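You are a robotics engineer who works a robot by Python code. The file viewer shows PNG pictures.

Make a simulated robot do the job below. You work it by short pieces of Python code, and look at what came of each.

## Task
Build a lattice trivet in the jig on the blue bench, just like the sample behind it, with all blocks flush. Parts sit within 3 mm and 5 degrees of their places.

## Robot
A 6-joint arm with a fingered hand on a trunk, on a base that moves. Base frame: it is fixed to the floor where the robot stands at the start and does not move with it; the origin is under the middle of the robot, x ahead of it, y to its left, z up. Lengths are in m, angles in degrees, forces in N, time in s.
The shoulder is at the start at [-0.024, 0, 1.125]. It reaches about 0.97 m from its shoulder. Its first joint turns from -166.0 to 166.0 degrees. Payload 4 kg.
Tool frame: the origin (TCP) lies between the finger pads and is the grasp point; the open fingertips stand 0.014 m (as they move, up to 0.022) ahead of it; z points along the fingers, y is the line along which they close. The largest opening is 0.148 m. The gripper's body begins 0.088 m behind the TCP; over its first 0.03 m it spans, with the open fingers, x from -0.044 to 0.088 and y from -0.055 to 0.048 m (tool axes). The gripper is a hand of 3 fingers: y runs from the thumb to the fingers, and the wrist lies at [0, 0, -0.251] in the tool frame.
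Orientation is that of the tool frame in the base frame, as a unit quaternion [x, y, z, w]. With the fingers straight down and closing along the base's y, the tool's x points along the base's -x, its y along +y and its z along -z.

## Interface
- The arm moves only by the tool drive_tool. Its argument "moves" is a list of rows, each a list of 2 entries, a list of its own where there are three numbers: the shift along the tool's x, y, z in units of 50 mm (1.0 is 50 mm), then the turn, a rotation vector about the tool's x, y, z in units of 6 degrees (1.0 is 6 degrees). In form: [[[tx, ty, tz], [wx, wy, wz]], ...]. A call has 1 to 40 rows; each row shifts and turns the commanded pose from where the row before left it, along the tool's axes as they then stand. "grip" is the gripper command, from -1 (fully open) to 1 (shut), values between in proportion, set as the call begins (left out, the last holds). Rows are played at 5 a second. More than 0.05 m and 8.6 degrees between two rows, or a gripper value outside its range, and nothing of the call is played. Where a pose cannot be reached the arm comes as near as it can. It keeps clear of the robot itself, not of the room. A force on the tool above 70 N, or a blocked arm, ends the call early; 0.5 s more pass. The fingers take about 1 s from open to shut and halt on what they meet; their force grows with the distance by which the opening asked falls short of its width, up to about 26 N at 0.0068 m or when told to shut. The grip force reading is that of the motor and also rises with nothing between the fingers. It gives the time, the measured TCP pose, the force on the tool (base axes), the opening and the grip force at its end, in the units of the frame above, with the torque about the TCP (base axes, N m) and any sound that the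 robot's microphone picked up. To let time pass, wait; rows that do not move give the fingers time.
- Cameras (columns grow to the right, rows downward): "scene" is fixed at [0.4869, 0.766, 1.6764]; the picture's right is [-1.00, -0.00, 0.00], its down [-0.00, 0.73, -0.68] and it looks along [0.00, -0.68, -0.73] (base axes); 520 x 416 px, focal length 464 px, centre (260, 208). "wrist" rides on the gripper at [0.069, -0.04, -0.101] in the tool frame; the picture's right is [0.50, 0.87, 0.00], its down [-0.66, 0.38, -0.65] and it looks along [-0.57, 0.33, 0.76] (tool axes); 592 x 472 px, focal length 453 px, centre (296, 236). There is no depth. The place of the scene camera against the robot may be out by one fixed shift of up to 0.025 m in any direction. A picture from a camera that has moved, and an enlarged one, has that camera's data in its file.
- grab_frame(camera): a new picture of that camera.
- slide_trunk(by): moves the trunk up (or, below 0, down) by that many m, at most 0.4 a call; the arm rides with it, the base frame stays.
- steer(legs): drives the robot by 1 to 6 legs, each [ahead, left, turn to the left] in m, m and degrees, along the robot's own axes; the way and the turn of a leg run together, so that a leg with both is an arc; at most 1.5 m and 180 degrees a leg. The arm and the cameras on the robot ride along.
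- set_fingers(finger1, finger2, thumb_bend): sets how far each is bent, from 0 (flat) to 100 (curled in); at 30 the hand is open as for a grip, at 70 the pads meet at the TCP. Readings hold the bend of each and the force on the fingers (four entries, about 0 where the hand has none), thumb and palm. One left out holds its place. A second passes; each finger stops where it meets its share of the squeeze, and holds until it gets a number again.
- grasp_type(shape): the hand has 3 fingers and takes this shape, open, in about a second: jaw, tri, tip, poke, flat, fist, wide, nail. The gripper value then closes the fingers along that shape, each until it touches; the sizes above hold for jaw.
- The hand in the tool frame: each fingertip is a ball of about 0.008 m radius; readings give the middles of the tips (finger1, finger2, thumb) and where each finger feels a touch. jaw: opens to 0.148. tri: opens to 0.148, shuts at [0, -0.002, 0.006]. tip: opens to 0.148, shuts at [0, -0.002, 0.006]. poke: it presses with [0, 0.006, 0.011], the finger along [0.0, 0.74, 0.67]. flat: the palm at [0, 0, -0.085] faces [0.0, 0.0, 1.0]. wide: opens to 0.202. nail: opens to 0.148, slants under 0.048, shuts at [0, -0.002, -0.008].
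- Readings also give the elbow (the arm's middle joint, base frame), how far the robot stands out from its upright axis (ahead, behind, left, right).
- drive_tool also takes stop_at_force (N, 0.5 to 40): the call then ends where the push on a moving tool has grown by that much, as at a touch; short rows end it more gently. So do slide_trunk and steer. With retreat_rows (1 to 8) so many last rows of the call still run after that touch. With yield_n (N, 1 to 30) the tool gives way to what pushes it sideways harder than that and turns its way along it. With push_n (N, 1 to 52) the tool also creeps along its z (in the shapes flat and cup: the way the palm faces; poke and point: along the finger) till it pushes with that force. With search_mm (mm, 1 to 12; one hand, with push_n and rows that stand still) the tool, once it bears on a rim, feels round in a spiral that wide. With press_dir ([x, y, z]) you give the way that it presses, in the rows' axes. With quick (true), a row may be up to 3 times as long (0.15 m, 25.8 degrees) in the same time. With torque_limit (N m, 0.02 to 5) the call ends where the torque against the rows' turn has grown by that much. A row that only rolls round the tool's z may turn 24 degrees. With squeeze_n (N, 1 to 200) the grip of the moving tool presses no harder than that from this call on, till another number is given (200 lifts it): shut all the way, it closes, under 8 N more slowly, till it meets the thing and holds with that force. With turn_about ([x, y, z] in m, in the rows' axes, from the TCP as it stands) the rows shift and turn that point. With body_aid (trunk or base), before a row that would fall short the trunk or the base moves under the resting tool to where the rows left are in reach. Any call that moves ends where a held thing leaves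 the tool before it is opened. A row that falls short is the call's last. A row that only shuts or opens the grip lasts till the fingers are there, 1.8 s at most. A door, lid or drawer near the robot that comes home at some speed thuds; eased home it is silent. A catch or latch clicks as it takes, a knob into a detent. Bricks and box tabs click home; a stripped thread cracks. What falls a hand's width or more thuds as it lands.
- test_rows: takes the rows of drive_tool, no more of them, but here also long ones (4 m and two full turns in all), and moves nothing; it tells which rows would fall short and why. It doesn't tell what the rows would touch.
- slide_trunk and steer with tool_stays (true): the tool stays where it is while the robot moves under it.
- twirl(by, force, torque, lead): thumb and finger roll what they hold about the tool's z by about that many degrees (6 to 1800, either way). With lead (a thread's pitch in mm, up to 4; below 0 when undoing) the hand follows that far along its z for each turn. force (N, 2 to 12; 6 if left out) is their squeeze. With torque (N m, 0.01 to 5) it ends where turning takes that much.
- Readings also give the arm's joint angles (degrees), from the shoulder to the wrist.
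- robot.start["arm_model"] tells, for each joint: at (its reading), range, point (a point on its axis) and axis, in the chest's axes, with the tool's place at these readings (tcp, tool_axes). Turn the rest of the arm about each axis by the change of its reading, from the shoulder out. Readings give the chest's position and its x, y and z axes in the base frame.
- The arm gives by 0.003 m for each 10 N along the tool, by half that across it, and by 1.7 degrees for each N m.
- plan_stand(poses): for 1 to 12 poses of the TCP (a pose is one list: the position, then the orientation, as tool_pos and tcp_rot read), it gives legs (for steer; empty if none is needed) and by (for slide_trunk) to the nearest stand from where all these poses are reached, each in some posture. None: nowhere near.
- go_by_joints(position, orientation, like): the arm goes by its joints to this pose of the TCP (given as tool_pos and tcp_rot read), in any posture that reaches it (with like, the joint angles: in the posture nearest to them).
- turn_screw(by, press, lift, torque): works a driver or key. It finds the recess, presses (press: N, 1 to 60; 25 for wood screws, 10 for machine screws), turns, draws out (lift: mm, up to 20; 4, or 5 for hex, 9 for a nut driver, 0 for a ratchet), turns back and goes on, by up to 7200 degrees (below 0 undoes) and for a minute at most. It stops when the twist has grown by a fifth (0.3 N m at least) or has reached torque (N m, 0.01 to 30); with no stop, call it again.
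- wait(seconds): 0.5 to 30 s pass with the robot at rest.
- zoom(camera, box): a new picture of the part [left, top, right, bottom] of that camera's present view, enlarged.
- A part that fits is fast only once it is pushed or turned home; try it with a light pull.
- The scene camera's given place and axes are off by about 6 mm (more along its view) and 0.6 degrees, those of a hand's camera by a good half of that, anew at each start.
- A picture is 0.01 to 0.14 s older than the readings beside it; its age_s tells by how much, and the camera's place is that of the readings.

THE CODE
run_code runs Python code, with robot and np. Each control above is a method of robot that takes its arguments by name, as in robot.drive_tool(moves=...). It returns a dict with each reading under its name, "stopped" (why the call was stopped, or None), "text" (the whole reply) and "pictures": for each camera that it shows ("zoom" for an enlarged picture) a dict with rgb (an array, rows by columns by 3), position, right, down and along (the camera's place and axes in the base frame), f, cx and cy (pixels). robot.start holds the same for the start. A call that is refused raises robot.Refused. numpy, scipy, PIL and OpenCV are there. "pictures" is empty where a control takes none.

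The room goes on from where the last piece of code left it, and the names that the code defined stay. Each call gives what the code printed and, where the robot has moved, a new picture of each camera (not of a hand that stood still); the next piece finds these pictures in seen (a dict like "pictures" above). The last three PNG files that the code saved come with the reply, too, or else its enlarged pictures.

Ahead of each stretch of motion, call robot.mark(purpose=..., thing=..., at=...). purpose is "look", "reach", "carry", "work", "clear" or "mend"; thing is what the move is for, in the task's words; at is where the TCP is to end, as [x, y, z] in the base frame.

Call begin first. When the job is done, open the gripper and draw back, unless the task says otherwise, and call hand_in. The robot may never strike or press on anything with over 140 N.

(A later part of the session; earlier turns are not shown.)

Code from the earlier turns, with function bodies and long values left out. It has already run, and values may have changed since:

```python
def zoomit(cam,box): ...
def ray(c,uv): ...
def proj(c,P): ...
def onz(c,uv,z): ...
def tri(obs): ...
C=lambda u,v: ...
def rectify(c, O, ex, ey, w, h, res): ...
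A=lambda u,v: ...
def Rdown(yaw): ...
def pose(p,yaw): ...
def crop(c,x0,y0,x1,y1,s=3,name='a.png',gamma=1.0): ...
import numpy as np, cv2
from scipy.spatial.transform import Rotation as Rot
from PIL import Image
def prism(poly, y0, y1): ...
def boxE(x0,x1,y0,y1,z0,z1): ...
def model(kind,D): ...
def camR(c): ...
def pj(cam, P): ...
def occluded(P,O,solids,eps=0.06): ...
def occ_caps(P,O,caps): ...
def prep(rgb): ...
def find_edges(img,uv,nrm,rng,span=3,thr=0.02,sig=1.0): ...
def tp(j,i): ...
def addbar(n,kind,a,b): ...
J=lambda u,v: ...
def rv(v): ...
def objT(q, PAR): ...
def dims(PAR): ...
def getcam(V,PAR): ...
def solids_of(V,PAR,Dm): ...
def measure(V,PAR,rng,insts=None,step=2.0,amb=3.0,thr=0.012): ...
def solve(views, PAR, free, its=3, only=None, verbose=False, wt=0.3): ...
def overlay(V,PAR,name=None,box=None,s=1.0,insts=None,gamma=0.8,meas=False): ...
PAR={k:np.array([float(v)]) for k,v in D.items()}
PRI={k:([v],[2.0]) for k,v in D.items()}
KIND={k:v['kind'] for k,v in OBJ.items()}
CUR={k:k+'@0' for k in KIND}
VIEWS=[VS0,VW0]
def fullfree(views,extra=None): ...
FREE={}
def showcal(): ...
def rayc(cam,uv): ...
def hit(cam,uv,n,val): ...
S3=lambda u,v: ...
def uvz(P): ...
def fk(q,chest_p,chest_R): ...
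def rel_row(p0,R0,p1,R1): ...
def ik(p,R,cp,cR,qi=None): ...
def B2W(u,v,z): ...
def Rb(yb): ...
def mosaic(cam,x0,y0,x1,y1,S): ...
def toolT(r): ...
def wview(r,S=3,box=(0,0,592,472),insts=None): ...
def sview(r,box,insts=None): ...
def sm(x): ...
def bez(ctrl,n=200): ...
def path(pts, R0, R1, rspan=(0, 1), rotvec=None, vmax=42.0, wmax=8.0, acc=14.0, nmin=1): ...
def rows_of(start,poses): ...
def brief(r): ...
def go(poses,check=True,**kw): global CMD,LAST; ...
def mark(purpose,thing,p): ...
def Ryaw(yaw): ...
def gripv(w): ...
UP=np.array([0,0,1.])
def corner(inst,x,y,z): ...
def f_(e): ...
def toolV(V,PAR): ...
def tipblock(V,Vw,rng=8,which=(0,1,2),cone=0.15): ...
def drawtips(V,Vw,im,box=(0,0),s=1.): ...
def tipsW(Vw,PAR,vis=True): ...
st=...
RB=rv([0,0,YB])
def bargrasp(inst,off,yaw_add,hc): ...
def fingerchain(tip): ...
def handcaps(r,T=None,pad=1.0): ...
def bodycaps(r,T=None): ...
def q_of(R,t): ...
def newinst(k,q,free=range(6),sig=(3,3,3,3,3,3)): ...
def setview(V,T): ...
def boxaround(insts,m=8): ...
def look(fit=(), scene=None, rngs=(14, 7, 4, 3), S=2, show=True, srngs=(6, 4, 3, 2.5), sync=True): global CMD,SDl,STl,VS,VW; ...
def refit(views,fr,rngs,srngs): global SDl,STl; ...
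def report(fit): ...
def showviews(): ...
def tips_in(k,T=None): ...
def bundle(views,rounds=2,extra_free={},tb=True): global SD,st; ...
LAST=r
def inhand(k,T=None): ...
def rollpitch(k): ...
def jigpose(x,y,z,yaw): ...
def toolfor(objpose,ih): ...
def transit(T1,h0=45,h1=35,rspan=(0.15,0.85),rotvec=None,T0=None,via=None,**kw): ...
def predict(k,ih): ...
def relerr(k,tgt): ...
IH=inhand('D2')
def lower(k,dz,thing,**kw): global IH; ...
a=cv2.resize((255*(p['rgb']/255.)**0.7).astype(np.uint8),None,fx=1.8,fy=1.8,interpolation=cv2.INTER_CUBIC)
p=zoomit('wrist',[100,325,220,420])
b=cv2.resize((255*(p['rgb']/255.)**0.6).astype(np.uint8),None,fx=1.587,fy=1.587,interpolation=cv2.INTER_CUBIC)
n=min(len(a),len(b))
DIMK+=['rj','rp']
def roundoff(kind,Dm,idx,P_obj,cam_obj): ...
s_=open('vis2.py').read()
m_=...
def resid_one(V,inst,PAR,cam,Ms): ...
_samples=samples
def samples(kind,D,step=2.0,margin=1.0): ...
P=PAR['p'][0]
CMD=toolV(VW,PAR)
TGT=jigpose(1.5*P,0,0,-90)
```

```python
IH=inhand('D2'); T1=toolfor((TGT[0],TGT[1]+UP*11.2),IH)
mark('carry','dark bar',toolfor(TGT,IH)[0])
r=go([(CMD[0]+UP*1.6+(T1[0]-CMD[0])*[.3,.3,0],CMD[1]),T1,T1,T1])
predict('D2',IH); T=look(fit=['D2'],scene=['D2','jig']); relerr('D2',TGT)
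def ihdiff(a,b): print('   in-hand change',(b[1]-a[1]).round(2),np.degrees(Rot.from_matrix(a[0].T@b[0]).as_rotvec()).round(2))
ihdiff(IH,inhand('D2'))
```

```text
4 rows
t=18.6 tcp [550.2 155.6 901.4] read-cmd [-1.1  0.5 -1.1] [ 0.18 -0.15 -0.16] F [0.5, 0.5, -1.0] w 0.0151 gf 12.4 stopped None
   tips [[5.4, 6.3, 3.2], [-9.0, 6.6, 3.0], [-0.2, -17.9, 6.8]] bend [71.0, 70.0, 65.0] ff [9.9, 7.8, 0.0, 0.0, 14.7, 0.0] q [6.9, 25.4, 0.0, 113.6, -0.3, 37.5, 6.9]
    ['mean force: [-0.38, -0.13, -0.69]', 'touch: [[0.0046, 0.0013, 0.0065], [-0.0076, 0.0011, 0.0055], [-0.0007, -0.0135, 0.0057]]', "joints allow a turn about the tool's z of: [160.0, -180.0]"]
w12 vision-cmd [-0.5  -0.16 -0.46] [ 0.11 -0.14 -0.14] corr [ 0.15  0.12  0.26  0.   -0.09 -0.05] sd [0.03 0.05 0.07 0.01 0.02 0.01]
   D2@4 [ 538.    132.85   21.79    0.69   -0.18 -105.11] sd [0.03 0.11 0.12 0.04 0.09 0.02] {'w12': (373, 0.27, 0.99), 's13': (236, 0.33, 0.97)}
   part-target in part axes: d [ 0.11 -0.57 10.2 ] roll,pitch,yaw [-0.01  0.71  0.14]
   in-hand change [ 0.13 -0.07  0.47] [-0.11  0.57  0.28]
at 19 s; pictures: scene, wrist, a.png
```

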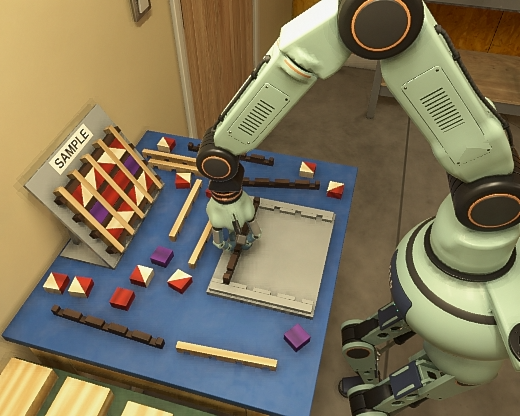

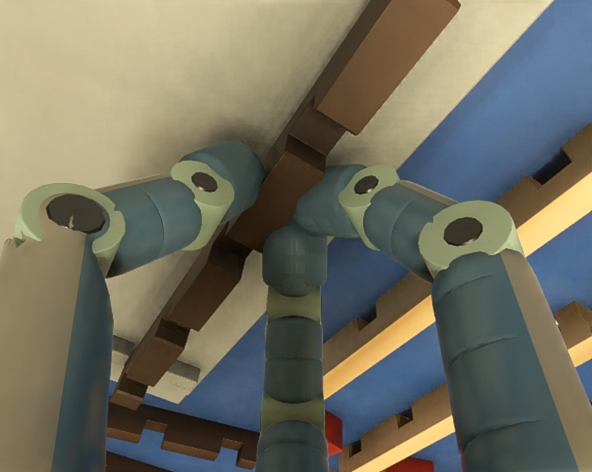

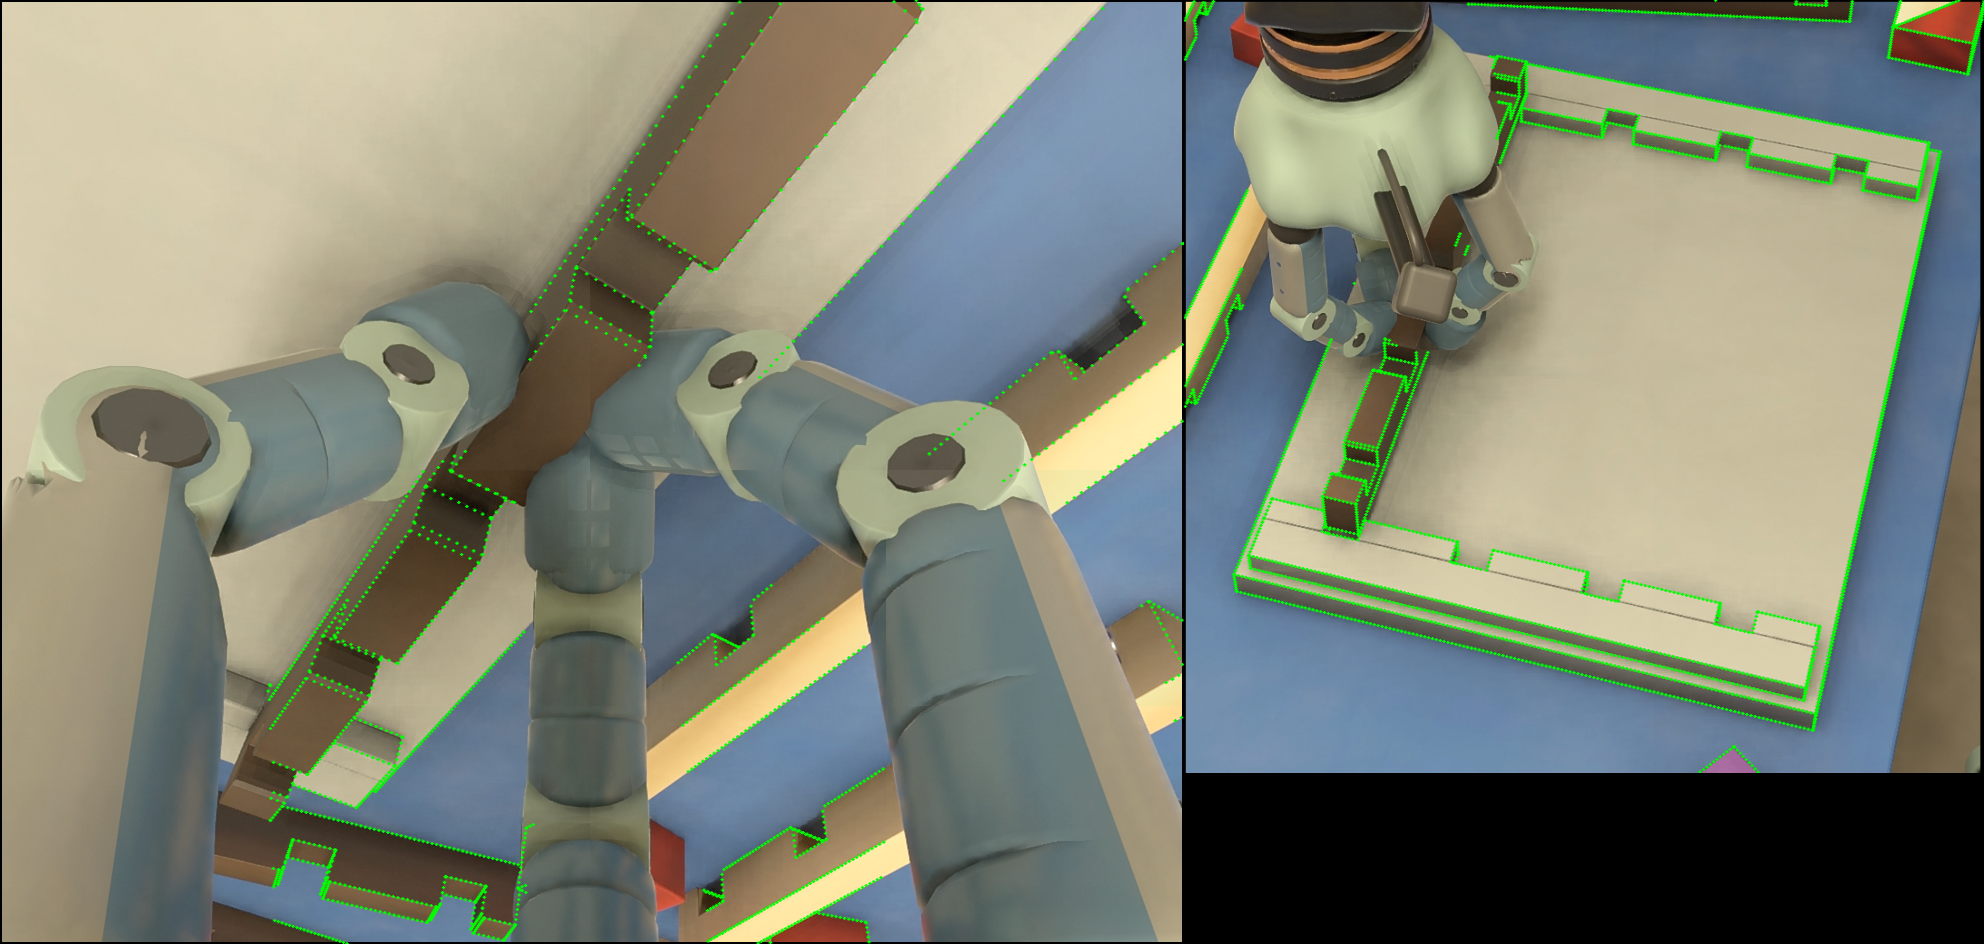

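```python
def insert(k,dz,thing,gain=1.0,stop=5,step=2.5,keep_pitch=False,hold=1):
    global IH
    IH=inhand(k); T1=toolfor((TGT[0],TGT[1]+UP*dz),IH); a=CMD[0]
    b=T1[0].copy(); b[:2]=a[:2]+(b[:2]-a[:2])*gain
    n=max(1,int(np.ceil((a[2]-b[2])/step)))
    poses=[(np.r_[b[:2],a[2]],T1[1])]*hold+[(np.r_[b[:2],a[2]+(b[2]-a[2])*(j+1)/n],T1[1]) for j in range(n)]
    mark('carry',thing,b)
    return go(poses,stop_at_force=stop)
r=insert('D2',0.8,'dark bar',gain=1.2)
predict('D2',IH); T=look(fit=['D2'],scene=['D2','jig'],rngs=(24,14,8,4,3),srngs=(8,6,4,3,2.5)); relerr('D2',TGT); ihdiff(IH,inhand('D2'))
```

```text
5 rows
t=19.9 tcp [550.  154.3 892.8] read-cmd [-1.6 -0.9  0.5] [-0.17  0.24 -0.01] F [0.1, 3.5, 1.9] w 0.0156 gf 12.0 stopped None
   tips [[5.8, 6.2, 2.8], [-9.0, 6.6, 3.0], [-0.2, -17.9, 6.8]] bend [71.0, 70.0, 65.0] ff [9.7, 7.6, 0.0, 0.1, 15.7, 0.1] q [6.6, 26.6, 0.0, 113.2, -1.6, 36.9, 8.5]
    ['touch: [[0.0051, 0.0013, 0.0057], [-0.0059, 0.0016, 0.0048], [0.0, -0.0136, 0.0057]]', "joints allow a turn about the tool's z of: [160.0, -180.0]"]
w14 vision-cmd [ 0.14 -0.75  1.8 ] [-0.08  0.15  0.03] corr [ 0.2   0.11  1.   -0.09 -0.07 -0.  ] sd [0.03 0.06 0.07 0.02 0.02 0.01]
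   D2@5 [ 538.8   132.29   14.73   -1.02    0.44 -105.3 ] sd [0.03 0.12 0.13 0.05 0.09 0.02] {'w14': (382, 0.26, 0.99), 's15': (237, 0.23, 0.98)}
   part-target in part axes: d [0.43 0.35 3.14] roll,pitch,yaw [-0.16 -1.1  -0.04]
   in-hand change [ 0.22 -0.11 -0.48] [-0.04 -0.98 -0.07]
at 20 s; pictures: scene, wrist, a.png
```

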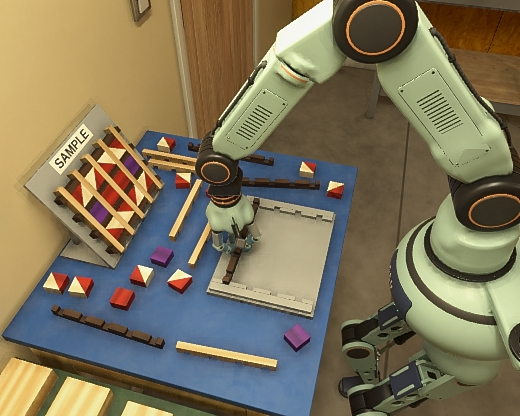

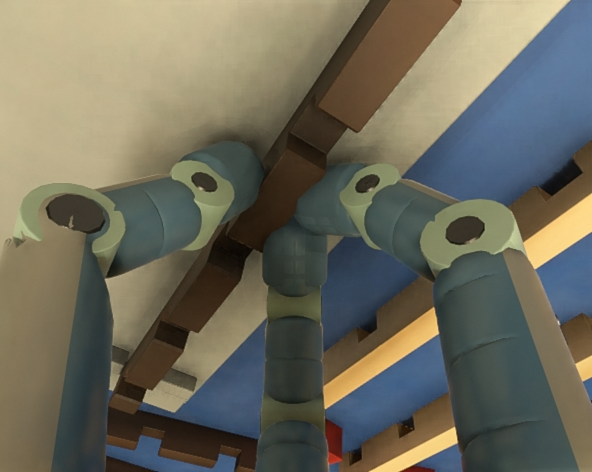

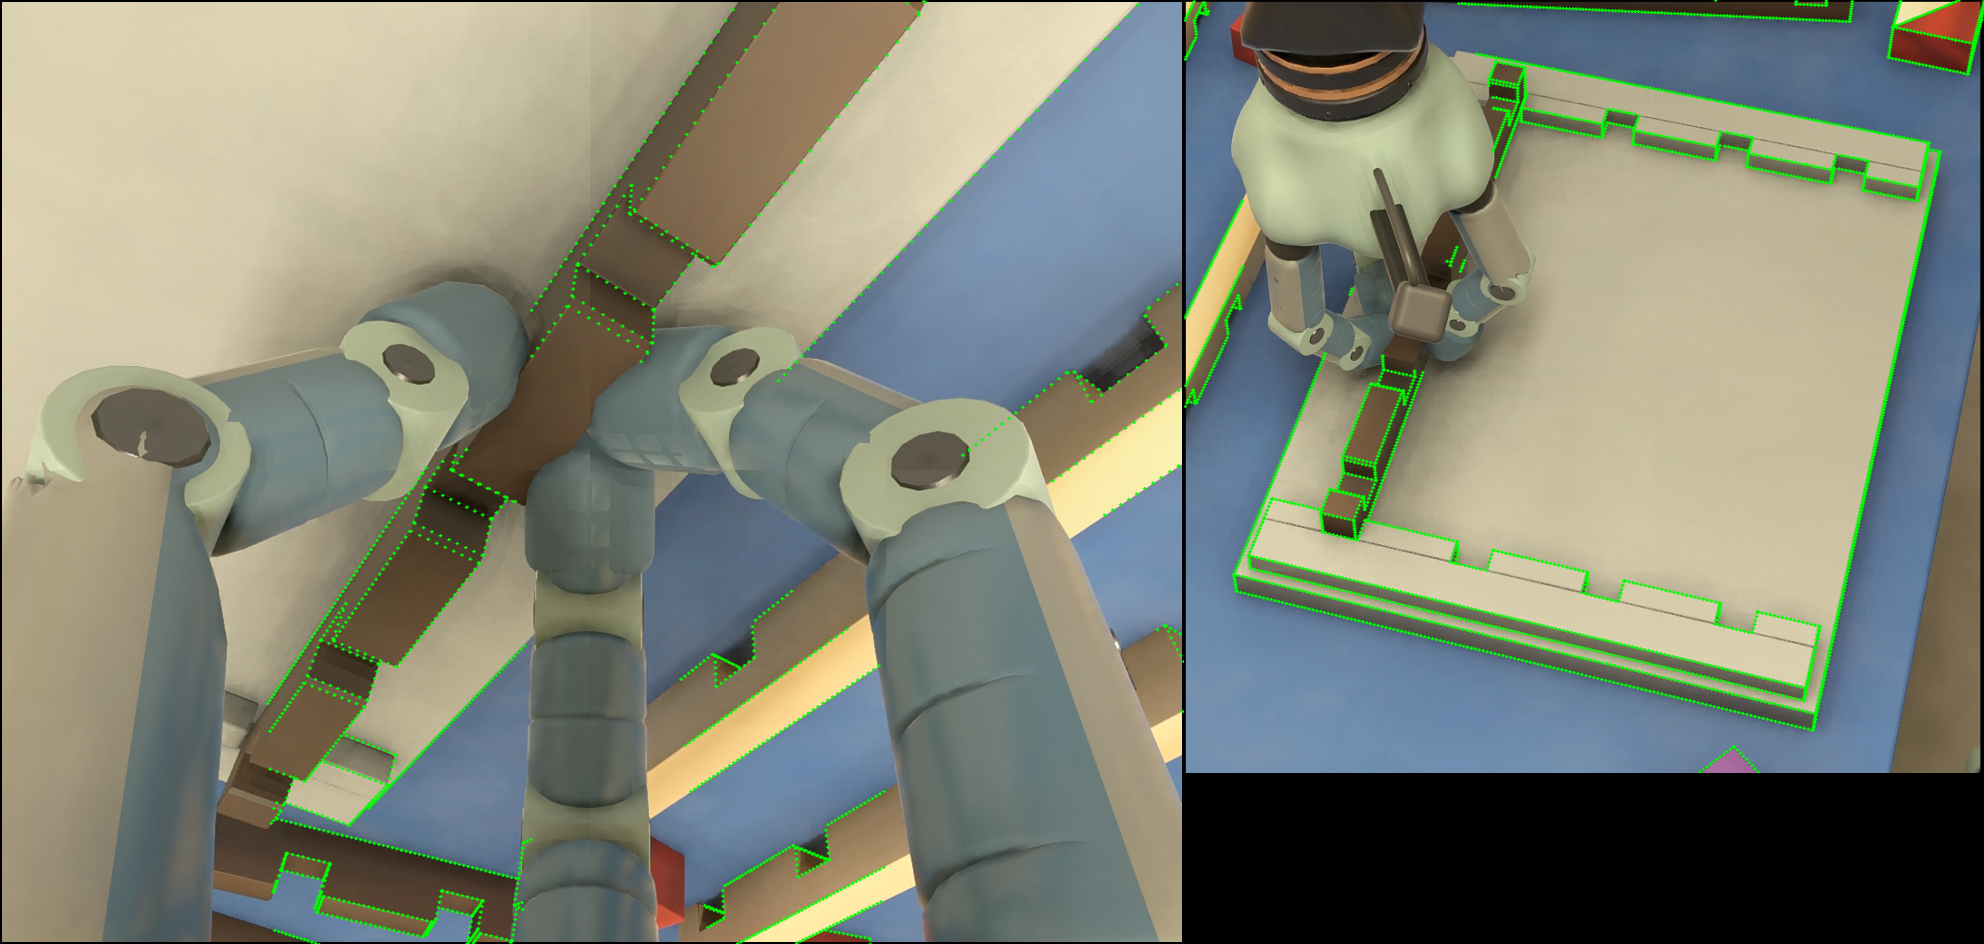

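```python
def release_and_go(k,thing,Tnext,nextthing,pnext,w=36,down=(0,0,0),h0=45,h1=25,still=3,**kw):
    global CMD
    T0=(CMD[0]+np.array(down,float),CMD[1]); Tup=(T0[0]+UP*0,T0[1])
    mark('clear',thing,T0[0]+UP*30)
    ps=transit(Tnext,h0=h0,h1=h1,T0=T0,**kw)
    r=go([T0]*still+ps,grip=gripv(w))
    newinst(k,q_of(*TGT),sig=(2,2,2,2,2,2)); return r
P=PAR['p'][0]
PG,RG=bargrasp('D1@0',-P/2,0,12.0)
# let go
T0=(CMD[0]+RB@np.array([0,0.5,-1.5]),CMD[1])
mark('clear','dark bar',T0[0]); r=go([T0,T0,T0],grip=gripv(36))
newinst('D2',q_of(*TGT),sig=(2,2,2,2,2,2))
mark('reach','dark bar',PG)
r=go(transit((PG+UP*24,RG),h0=50,h1=25,rspan=(0.15,0.85),vmax=42,acc=12))
T=look(fit=['D2'],scene=['D2','jig','D1'],rngs=(24,14,8,4,3)); relerr('D2',TGT); print(tips_in('D1'))
```

```text
3 rows
t=21.0 tcp [549.4 154.4 889.5] read-cmd [-2.5 -0.5 -3.1] [-0.1  -0.07 -0.03] F [0.4, -0.3, 0.5] w 0.0366 gf 0.1 stopped None
   tips [[22.1, 13.2, 5.1], [-20.2, 13.6, 5.3], [0.1, -26.7, 5.5]] bend [61.0, 61.0, 60.0] ff [0.0, 0.0, 0.1, 0.0, 0.0, 0.1] q [6.5, 27.0, 0.0, 113.3, -1.7, 36.5, 8.6]
    ['mean force: [0.04, -0.14, 0.65]', "joints allow a turn about the tool's z of: [160.0, -180.0]"]
17 rows
t=24.8 tcp [769.6 351.  899.5] read-cmd [-1.8  2.4 -2. ] [-0.11  0.02  0.05] F [-0.5, -0.4, 0.6] w 0.0356 gf 0.0 stopped None
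   tips [[22.6, 13.3, 6.2], [-21.6, 13.7, 6.2], [-0.5, -26.4, 5.3]] bend [60.0, 60.0, 61.0] ff [0.1, 0.0, 0.0, 0.0, 0.0, 0.0] q [-12.0, 53.6, 0.0, 56.0, -1.9, 63.0, -59.4]
    ["joints allow a turn about the tool's z of: [230.0, -110.0]"]
w16 vision-cmd [ 0.17  0.73 -1.17] [-0.04  0.18  0.1 ] corr [ 1.13 -0.6   0.66  0.11  0.04  0.13] sd [0.05 0.04 0.1  0.06 0.04 0.02]
   D2@6 [ 538.46  131.69   11.06   -0.03    0.31 -105.2 ] sd [0.12 1.07 1.29 0.17 0.33 0.04] {'s17': (290, 0.22, 0.98)}
   part-target in part axes: d [ 1.1   0.18 -0.52] roll,pitch,yaw [-0.29 -0.11  0.06]
[[-47.8  18.8  34.7]
 [ -3.6  19.3  34.6]
 [-24.6 -20.9  35.6]]
at 25 s; pictures: scene, wrist, a.png
```

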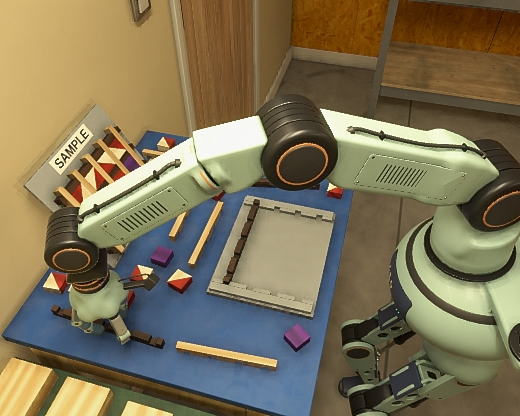

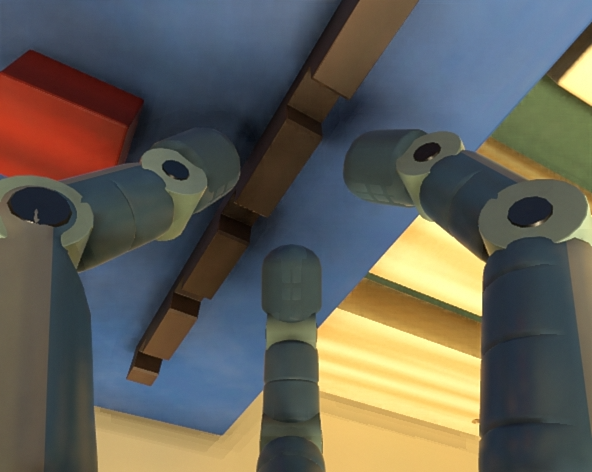

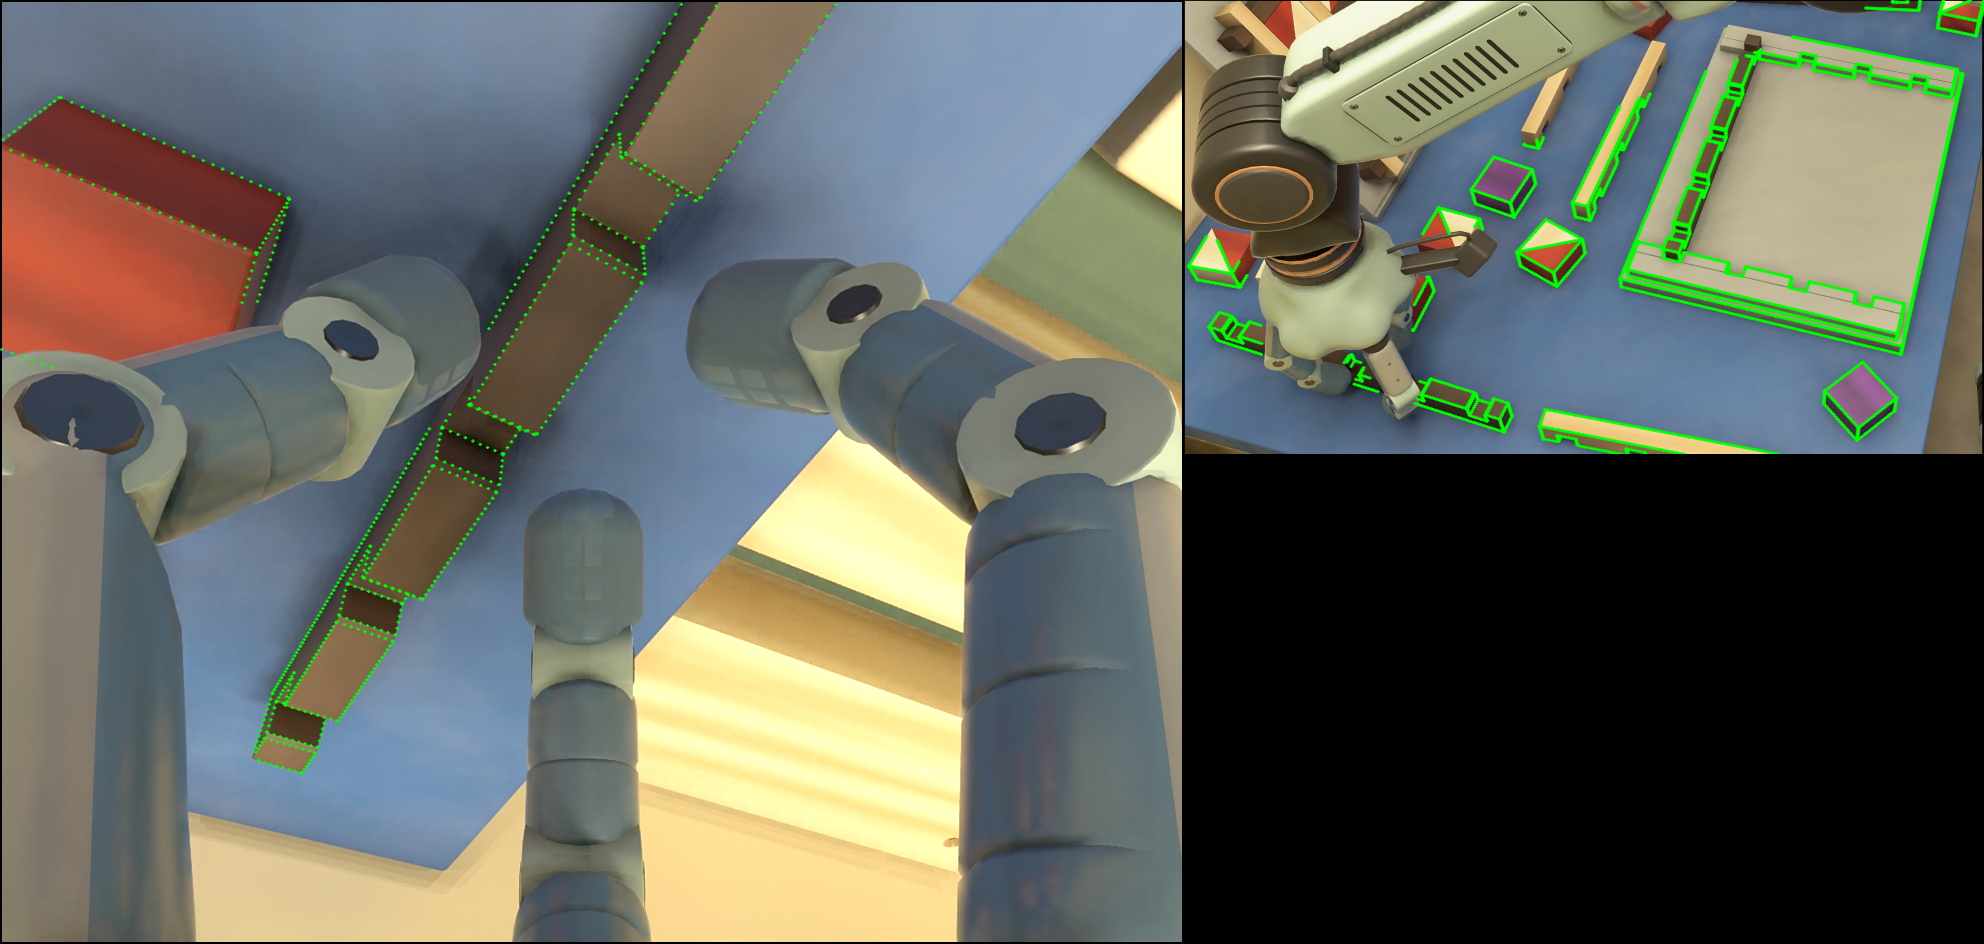

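```python
def seat(k,views=None):
    i=CUR[k]; PAR[i][2:5]=[PAR['jt'][0],0,0]; FREE[i]=[0,1,5]
    vs=views or [v for v in (VW,VS) if v is not None]
    for rg in (3,2.5):
        for v in vs: measure(v,PAR,rg,insts=[i])
        s_,sd_=solve(vs,PAR,{i:[0,1,5]},only=[i])
    print('seated',i,injig(k),{a[0]:(b[0],round(b[1],2),round(b[2],2)) for a,b in s_.items()})
def injig(k):
    Rj,tj=objT(PAR['jig@0'],PAR); q=PAR[CUR[k]]; Ro,to=objT(q,PAR); p=Rj.T@(to-tj)
    return np.r_[p[:2],p[2]-PAR['jt'][0],(Rj.T@np.r_[q[3:5],0])[:2],(q[5]-PAR['jig@0'][5]+180)%360-180].round(2)
seat('D2')
def descend(T1,thing):
    mark('reach',thing,T1[0]); a=CMD[0]; b=T1[0]
    return go(path(bez([a,np.r_[b[:2],a[2]*.6+b[2]*.4],b]),CMD[1],T1[1],rspan=(0,0.6),vmax=14,acc=6))
def close(sq=5,n=3):
    return go([CMD]*n,grip=1.0,squeeze_n=sq)
PG,RG=bargrasp('D1@0',-P/2,0,11.5)
r=descend((PG,RG),'dark bar'); T=look(show=False); print(tips_in('D1'))
```

```text
seated D2@6 [ 75.27  -0.65  -0.     0.     0.   -89.91] {'s17': (394, 0.15, 0.99)}
4 rows
t=25.9 tcp [769.7 350.2 875.7] read-cmd [-1.7  1.6 -1.3] [-0.11  0.02  0.05] F [-0.5, 0.5, 0.1] w 0.0356 gf 0.1 stopped None
   tips [[22.6, 13.3, 6.2], [-21.6, 13.7, 6.2], [-0.5, -26.4, 5.3]] bend [60.0, 60.0, 61.0] ff [0.0, 0.0, 0.0, 0.1, 0.0, 0.1] q [-11.9, 55.5, 0.0, 56.2, -1.9, 60.9, -59.5]
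    ["joints allow a turn about the tool's z of: [230.0, -110.0]"]
w18 vision-cmd [ 0.43  0.01 -0.54] [-0.07  0.11  0.07] corr [ 0.3  -0.38  0.97  0.07 -0.01 -0.02] sd [0.08 0.02 0.11 0.05 0.04 0.02]
[[-47.3  18.2  10.8]
 [ -3.1  18.7  10.7]
 [-24.1 -21.5  11.7]]
at 26 s; pictures: scene, wrist, 296_zoom.png, 297_zoom.png, 298_zoom.png
```

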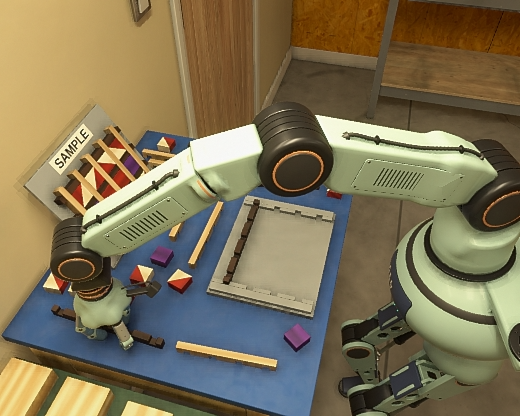

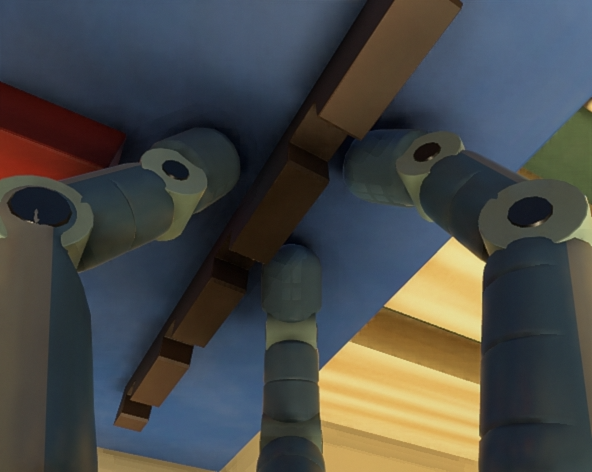

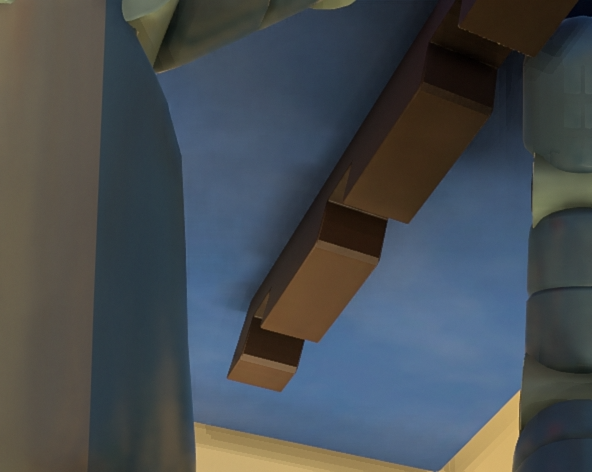

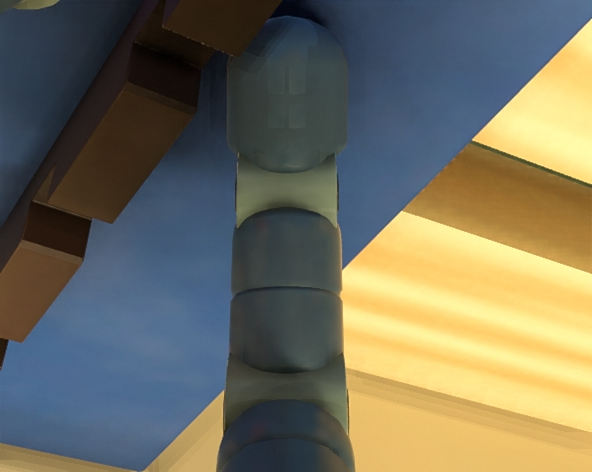

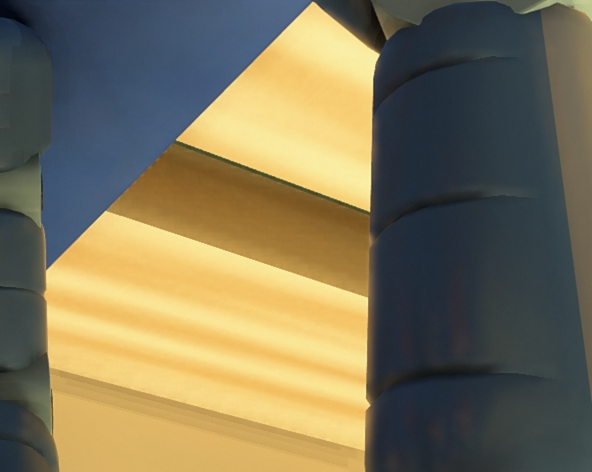

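```python
def showviews(sc=0.6):
    a=overlay(VW,PAR,None,None,sc*1184/VW['pic']['rgb'].shape[1],gamma=0.7)
    if VS is not None:
        b=VS['pic']['rgb']; s=min(a.shape[0]/b.shape[0],620/b.shape[1],2.0); b=overlay(VS,PAR,None,None,s)
        b=np.pad(b,((0,max(0,a.shape[0]-b.shape[0])),(0,0),(0,0)))[:a.shape[0]]; a=np.hstack([a,b])
    Image.fromarray(a).save('a.png')
r=close(5,n=7)
def heldlook(k,scene=True):
    newinst(k,PAR[CUR[k]],sig=(4,4,4,8,8,4)); q0_=PAR[CUR[k]].copy()
    look(fit=[k],scene=[k] if scene else None,rngs=(24,16,10,6,4,3),srngs=(6,4,3,3,3,2.5)); print('   moved',(PAR[CUR[k]]-q0_).round(2),rollpitch(k),'tips',tips_in(k).tolist())
heldlook('D1')
```

```text
7 rows
t=28.1 tcp [769.6 350.2 876. ] read-cmd [-2.2  1.6 -0.5] [-0.04 -0.09 -0.02] F [-0.2, -0.5, -0.3] w 0.016 gf 5.1 stopped None
   tips [[10.1, 7.1, 4.6], [-11.2, 7.7, 4.7], [-0.4, -17.4, 6.1]] bend [68.0, 68.0, 65.0] ff [3.1, 2.5, 0.0, 0.0, 5.5, 0.0] q [-11.9, 55.5, 0.0, 56.2, -1.9, 60.9, -59.5]
    ['mean force: [-0.08, -0.06, 0.04]', 'touch: [[0.0095, 0.0009, 0.0059], [-0.0109, 0.0012, 0.0039], [0.0001, -0.0121, 0.0058]]', "joints allow a turn about the tool's z of: [230.0, -110.0]"]
w19 vision-cmd [ 0.22 -0.17 -0.3 ] [-0.08 -0.03  0.03] corr [ 0.56 -0.56  0.22 -0.01 -0.01  0.01] sd [0.12 0.1  0.25 0.07 0.06 0.03]
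   D1@7 [794.54 336.49  -0.24   1.43  -0.43 -17.39] sd [0.08 0.1  0.18 0.09 0.05 0.02] {'w19': (431, 0.3, 0.99), 's20': (274, 0.22, 0.98)}
   moved [ 0.79  0.19 -0.24  1.43 -0.43  0.49] pitch(+x end up) -0.01 roll(+y side up) 1.50 tips [[-35.1, 12.1, 12.0], [-13.8, 12.6, 11.8], [-24.8, -12.5, 11.2]]
at 28 s; pictures: scene, wrist, a.png
```

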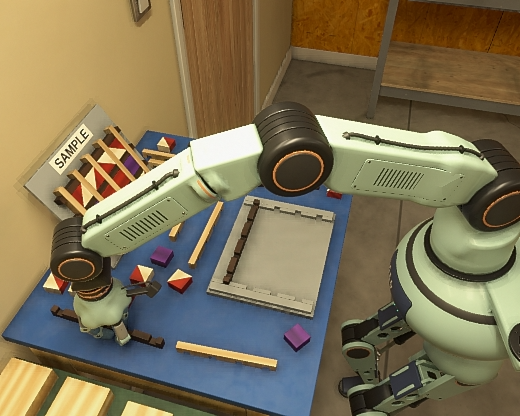

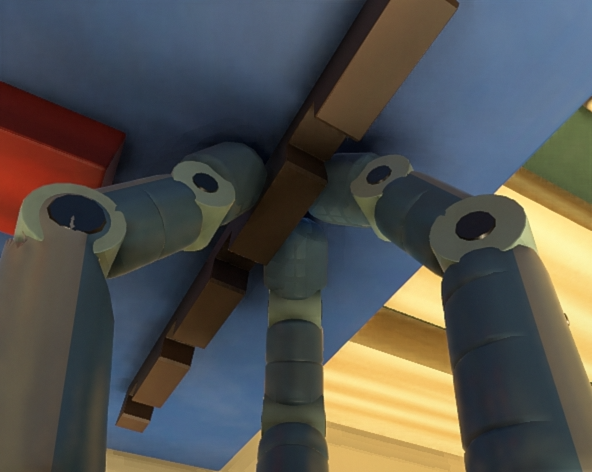

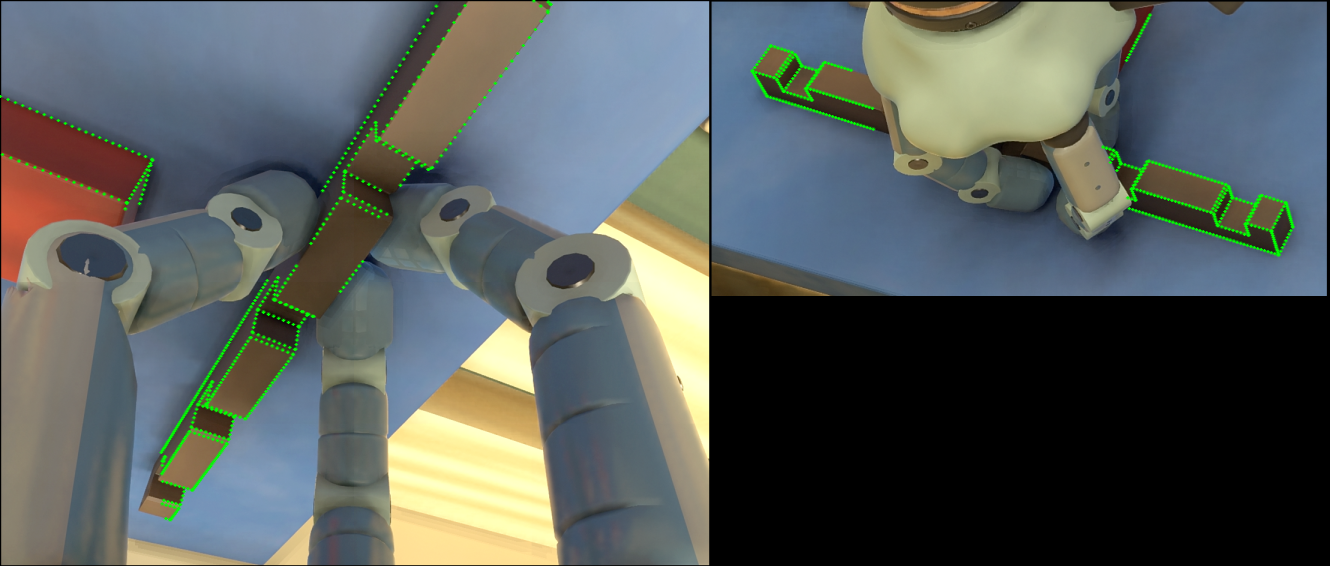

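```python
def carry(k,thing,dz,scene,h0=45,h1=22,rspan=(0.2,0.88),**kw):
    global IH
    IH=inhand(k); TH=toolfor((TGT[0],TGT[1]+UP*dz),IH)
    mark('carry',thing,toolfor(TGT,IH)[0])
    go(transit(TH,h0=h0,h1=h1,rspan=rspan,vmax=kw.pop('vmax',36),acc=kw.pop('acc',9),**kw))
    return check(k,scene)
def check(k,scene):
    predict(k,IH); look(fit=[k],scene=scene,rngs=(24,14,8,4,3),srngs=(8,6,4,3,2.5)); out=relerr(k,TGT); ihdiff(IH,inhand(k)); return out
TGT=jigpose(0.5*P,0,0,-90)
_=carry('D1','dark bar',14.5,['D1','jig'])
```

```text
19 rows
t=32.4 tcp [500.9 170.1 900.2] read-cmd [-0.8  1.3 -2.2] [ 0.04  0.21 -0.04] F [0.3, 0.1, 0.0] w 0.016 gf 4.8 stopped None
   tips [[9.0, 6.0, 4.0], [-8.3, 7.1, 3.8], [0.4, -17.4, 5.9]] bend [69.0, 69.0, 65.0] ff [2.9, 2.8, 0.0, 0.1, 5.7, 0.1] q [6.5, 19.6, 0.0, 125.6, 2.4, 29.1, 7.2]
    ['touch: [[0.0079, 0.0005, 0.0054], [-0.0087, 0.0017, 0.0036], [-0.0002, -0.0118, 0.0059]]', "joints allow a turn about the tool's z of: [160.0, -180.0]"]
w21 vision-cmd [-0.96  0.81 -1.73] [ 0.05  0.1  -0.1 ] corr [ 0.31 -0.14  0.26 -0.05 -0.12 -0.09] sd [0.03 0.04 0.06 0.02 0.02 0.01]
   D1@8 [ 489.52  146.92   23.82    1.12   -2.67 -105.06] sd [0.03 0.11 0.12 0.05 0.1  0.02] {'w21': (375, 0.29, 0.99), 's22': (158, 0.34, 0.99)}
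   part-target in part axes: d [-0.72 -0.95 12.23] roll,pitch,yaw [2.29 1.78 0.19]
   in-hand change [0.17 0.29 0.53] [2.4  1.76 0.3 ]
at 32 s; pictures: scene, wrist, a.png
```

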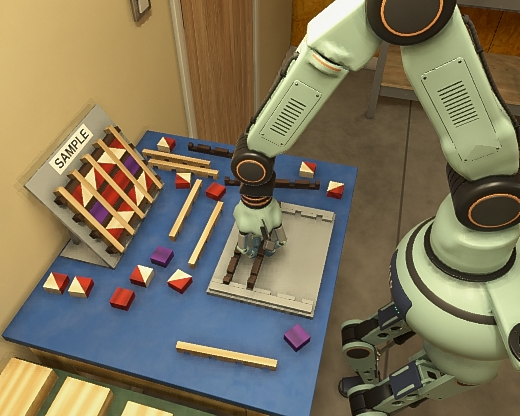

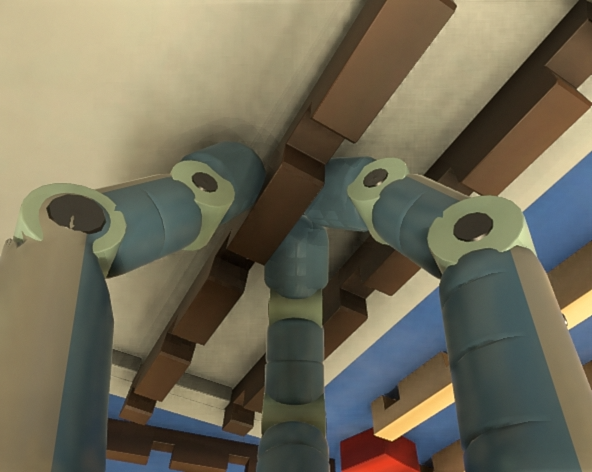

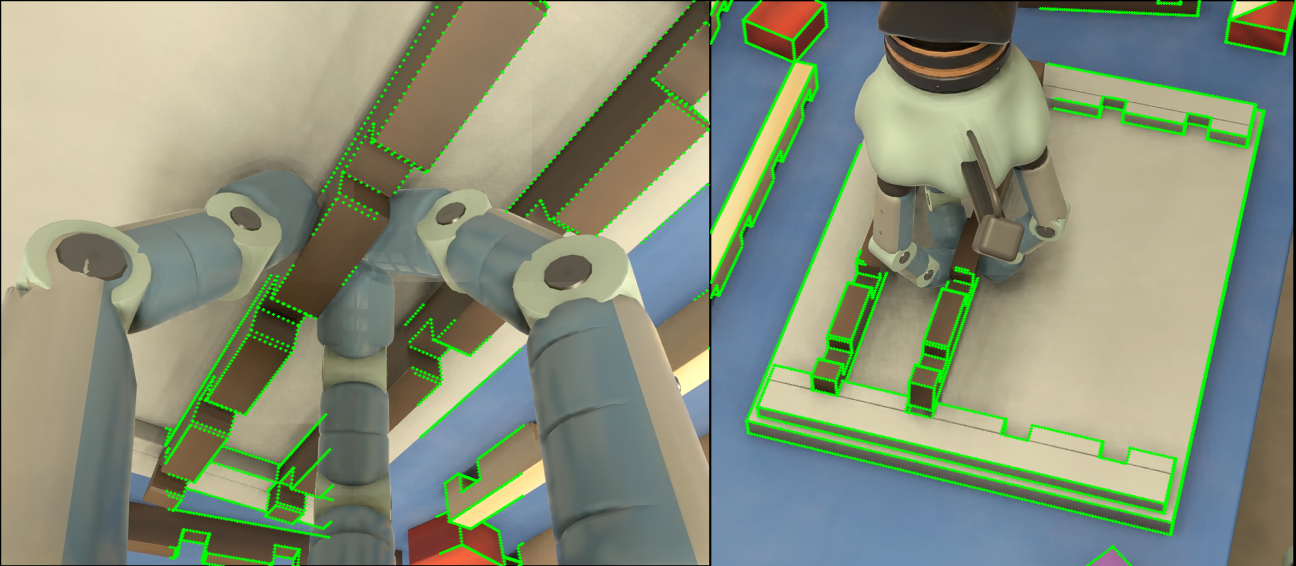

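```python
def trim(k,dz,thing,scene,n=3):
    global IH
    IH=inhand(k); T1=toolfor((TGT[0],TGT[1]+UP*dz),IH); mark('carry',thing,toolfor(TGT,IH)[0])
    go(path([CMD[0],T1[0]],CMD[1],T1[1],vmax=5,acc=3,wmax=2.0,nmin=n),check=False)
    return check(k,scene)
_=trim('D1',11.5,'dark bar',['D1','jig'])
```

```text
3 rows
t=33.1 tcp [501.3 169.1 898.3] read-cmd [-1.1  0.1 -0.6] [ 0.33 -0.41 -0.23] F [-0.4, 0.1, 0.4] w 0.016 gf 4.5 stopped None
   tips [[7.5, 7.0, 4.9], [-8.3, 7.1, 3.8], [0.4, -17.4, 5.9]] bend [69.0, 69.0, 65.0] ff [3.2, 2.7, 0.0, 0.0, 5.9, 0.0] q [6.0, 20.8, 0.0, 123.7, 0.1, 31.9, 9.9]
    ['touch: [[0.0081, 0.0012, 0.0056], [-0.0094, 0.0014, 0.004], [0.0001, -0.0118, 0.006]]', "joints allow a turn about the tool's z of: [160.0, -180.0]"]
w23 vision-cmd [-0.26 -0.62  0.4 ] [ 0.21 -0.62 -0.07] corr [ 0.65  0.87 -0.45 -0.18 -0.27  0.08] sd [0.03 0.04 0.06 0.02 0.02 0.01]
   D1@9 [ 490.22  145.91   22.41    2.3    -1.43 -105.38] sd [0.03 0.09 0.09 0.04 0.09 0.02] {'w23': (434, 0.33, 0.98), 's24': (164, 0.32, 0.99)}
   part-target in part axes: d [ 0.07 -0.   10.83] roll,pitch,yaw [ 0.77  2.59 -0.13]
   in-hand change [0.5  0.01 0.85] [ 0.23  2.23 -0.07]
at 33 s; pictures: scene, wrist, a.png
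```

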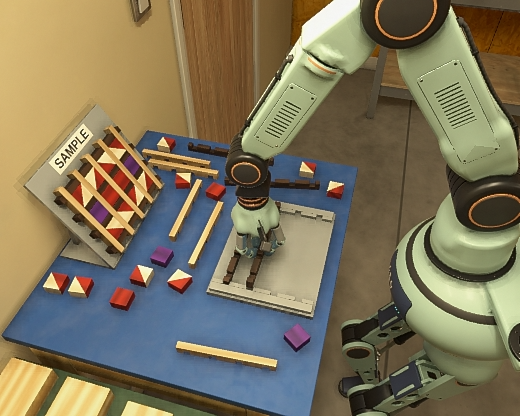

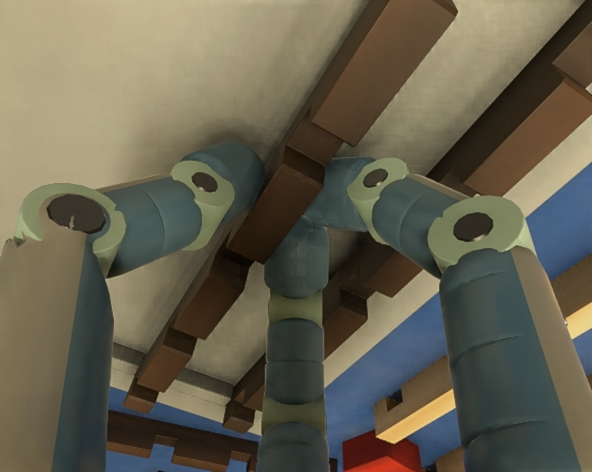

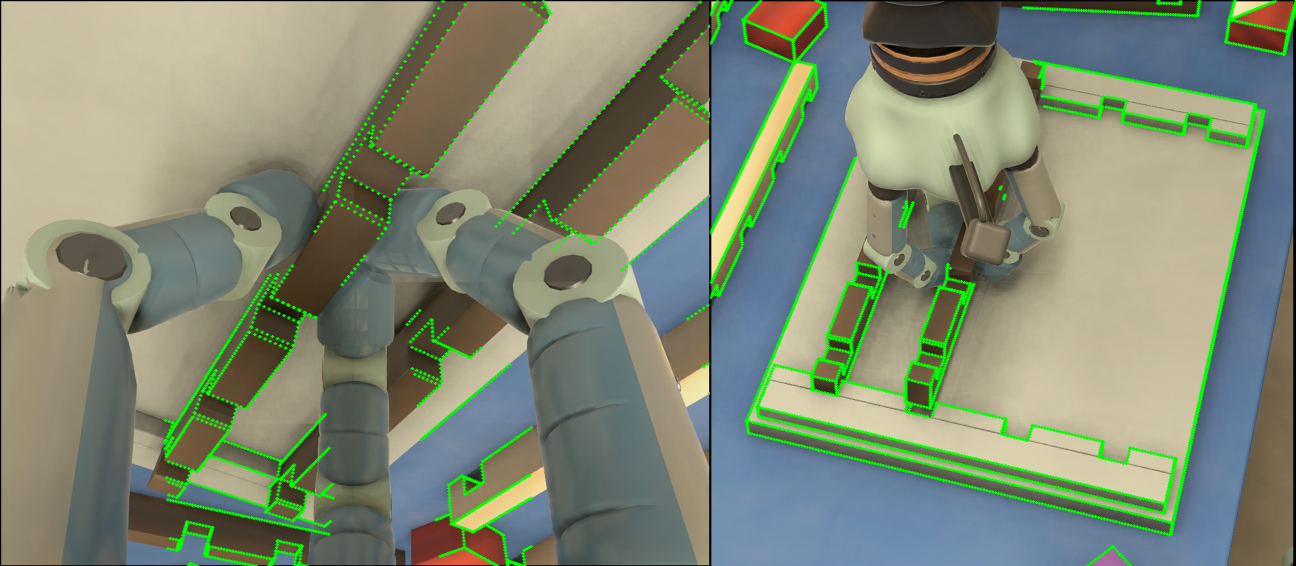

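```python
def insert(k,dz,thing,gain=1.0,stop=5,step=2.5,pivot=False,hold=1,bias=(0,0)):
    global IH
    IH=inhand(k); ih=IH
    if pivot:
        Ro,to=objT(PAR[CUR[k]],PAR); e=np.degrees(Rot.from_matrix(TGT[0].T@Ro).as_rotvec())
        g=np.array([0,-5,5.5]); dR=rv(IH[0][:,1]*-e[1]); ih=(dR@IH[0],g+dR@(IH[1]-g))
    T1=toolfor((TGT[0],TGT[1]+UP*dz),ih); a=CMD[0]
    b=T1[0].copy(); b[:2]=a[:2]+(b[:2]-a[:2])*gain+(RB@np.r_[bias,0])[:2]
    n=max(1,int(np.ceil((a[2]-b[2])/step)))
    poses=[(np.r_[b[:2],a[2]],T1[1])]*hold+[(np.r_[b[:2],a[2]+(b[2]-a[2])*(j+1)/n],T1[1]) for j in range(n)]
    mark('carry',thing,b); r=go(poses,stop_at_force=stop,check=False)
    if pivot: IH=ih
    return r
r=insert('D1',0.8,'dark bar',pivot=True,hold=0); _=check('D1',['D1','jig'])
```

```text
STOP stopped in row 5: the force on the tool changed by as much as was asked; the commanded pose now lies on the row's line, as far along as the tool got
5 rows
t=34.9 tcp [501.7 168.8 892.9] read-cmd [0. 0. 0.] [0. 0. 0.] F [-0.1, -1.0, 0.8] w 0.0165 gf 4.7 stopped stopped in row 5: the force on the tool changed by as much as was asked; the commanded pose now lies on the row's line, as far along as the tool got
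   tips [[6.8, 7.3, 3.6], [-8.7, 8.5, 4.3], [-0.6, -17.3, 5.7]] bend [70.0, 69.0, 65.0] ff [2.8, 2.8, 0.1, 0.1, 5.4, 0.1] q [5.8, 22.2, 0.0, 123.0, 0.0, 31.9, 10.2]
    ['touch: [[0.0065, 0.0005, 0.0044], [-0.0089, 0.0024, 0.0045], [-0.0004, -0.011, 0.0053]]', "joints allow a turn about the tool's z of: [160.0, -180.0]", "stopped in row 5: the force on the tool changed by as much as was asked; the commanded pose now lies on the row's line, as far along as the tool got"]
w25 vision-cmd [ 0.73  0.2  -1.25] [-0.01 -0.15  0.  ] corr [-0.5  -1.09 -1.52 -0.07 -0.19  0.08] sd [0.03 0.05 0.06 0.02 0.02 0.01]
   D1@10 [ 490.65  146.5    16.19    2.07   -0.6  -105.51] sd [0.03 0.09 0.09 0.04 0.09 0.02] {'w25': (473, 0.34, 1.0), 's26': (173, 0.33, 0.97)}
   part-target in part axes: d [-0.61  0.26  4.6 ] roll,pitch,yaw [ 0.03  2.15 -0.26]
   in-hand change [ 0.53  0.35 -0.2 ] [ 0.12  2.32 -0.11]
at 35 s; pictures: scene, wrist, a.png
```

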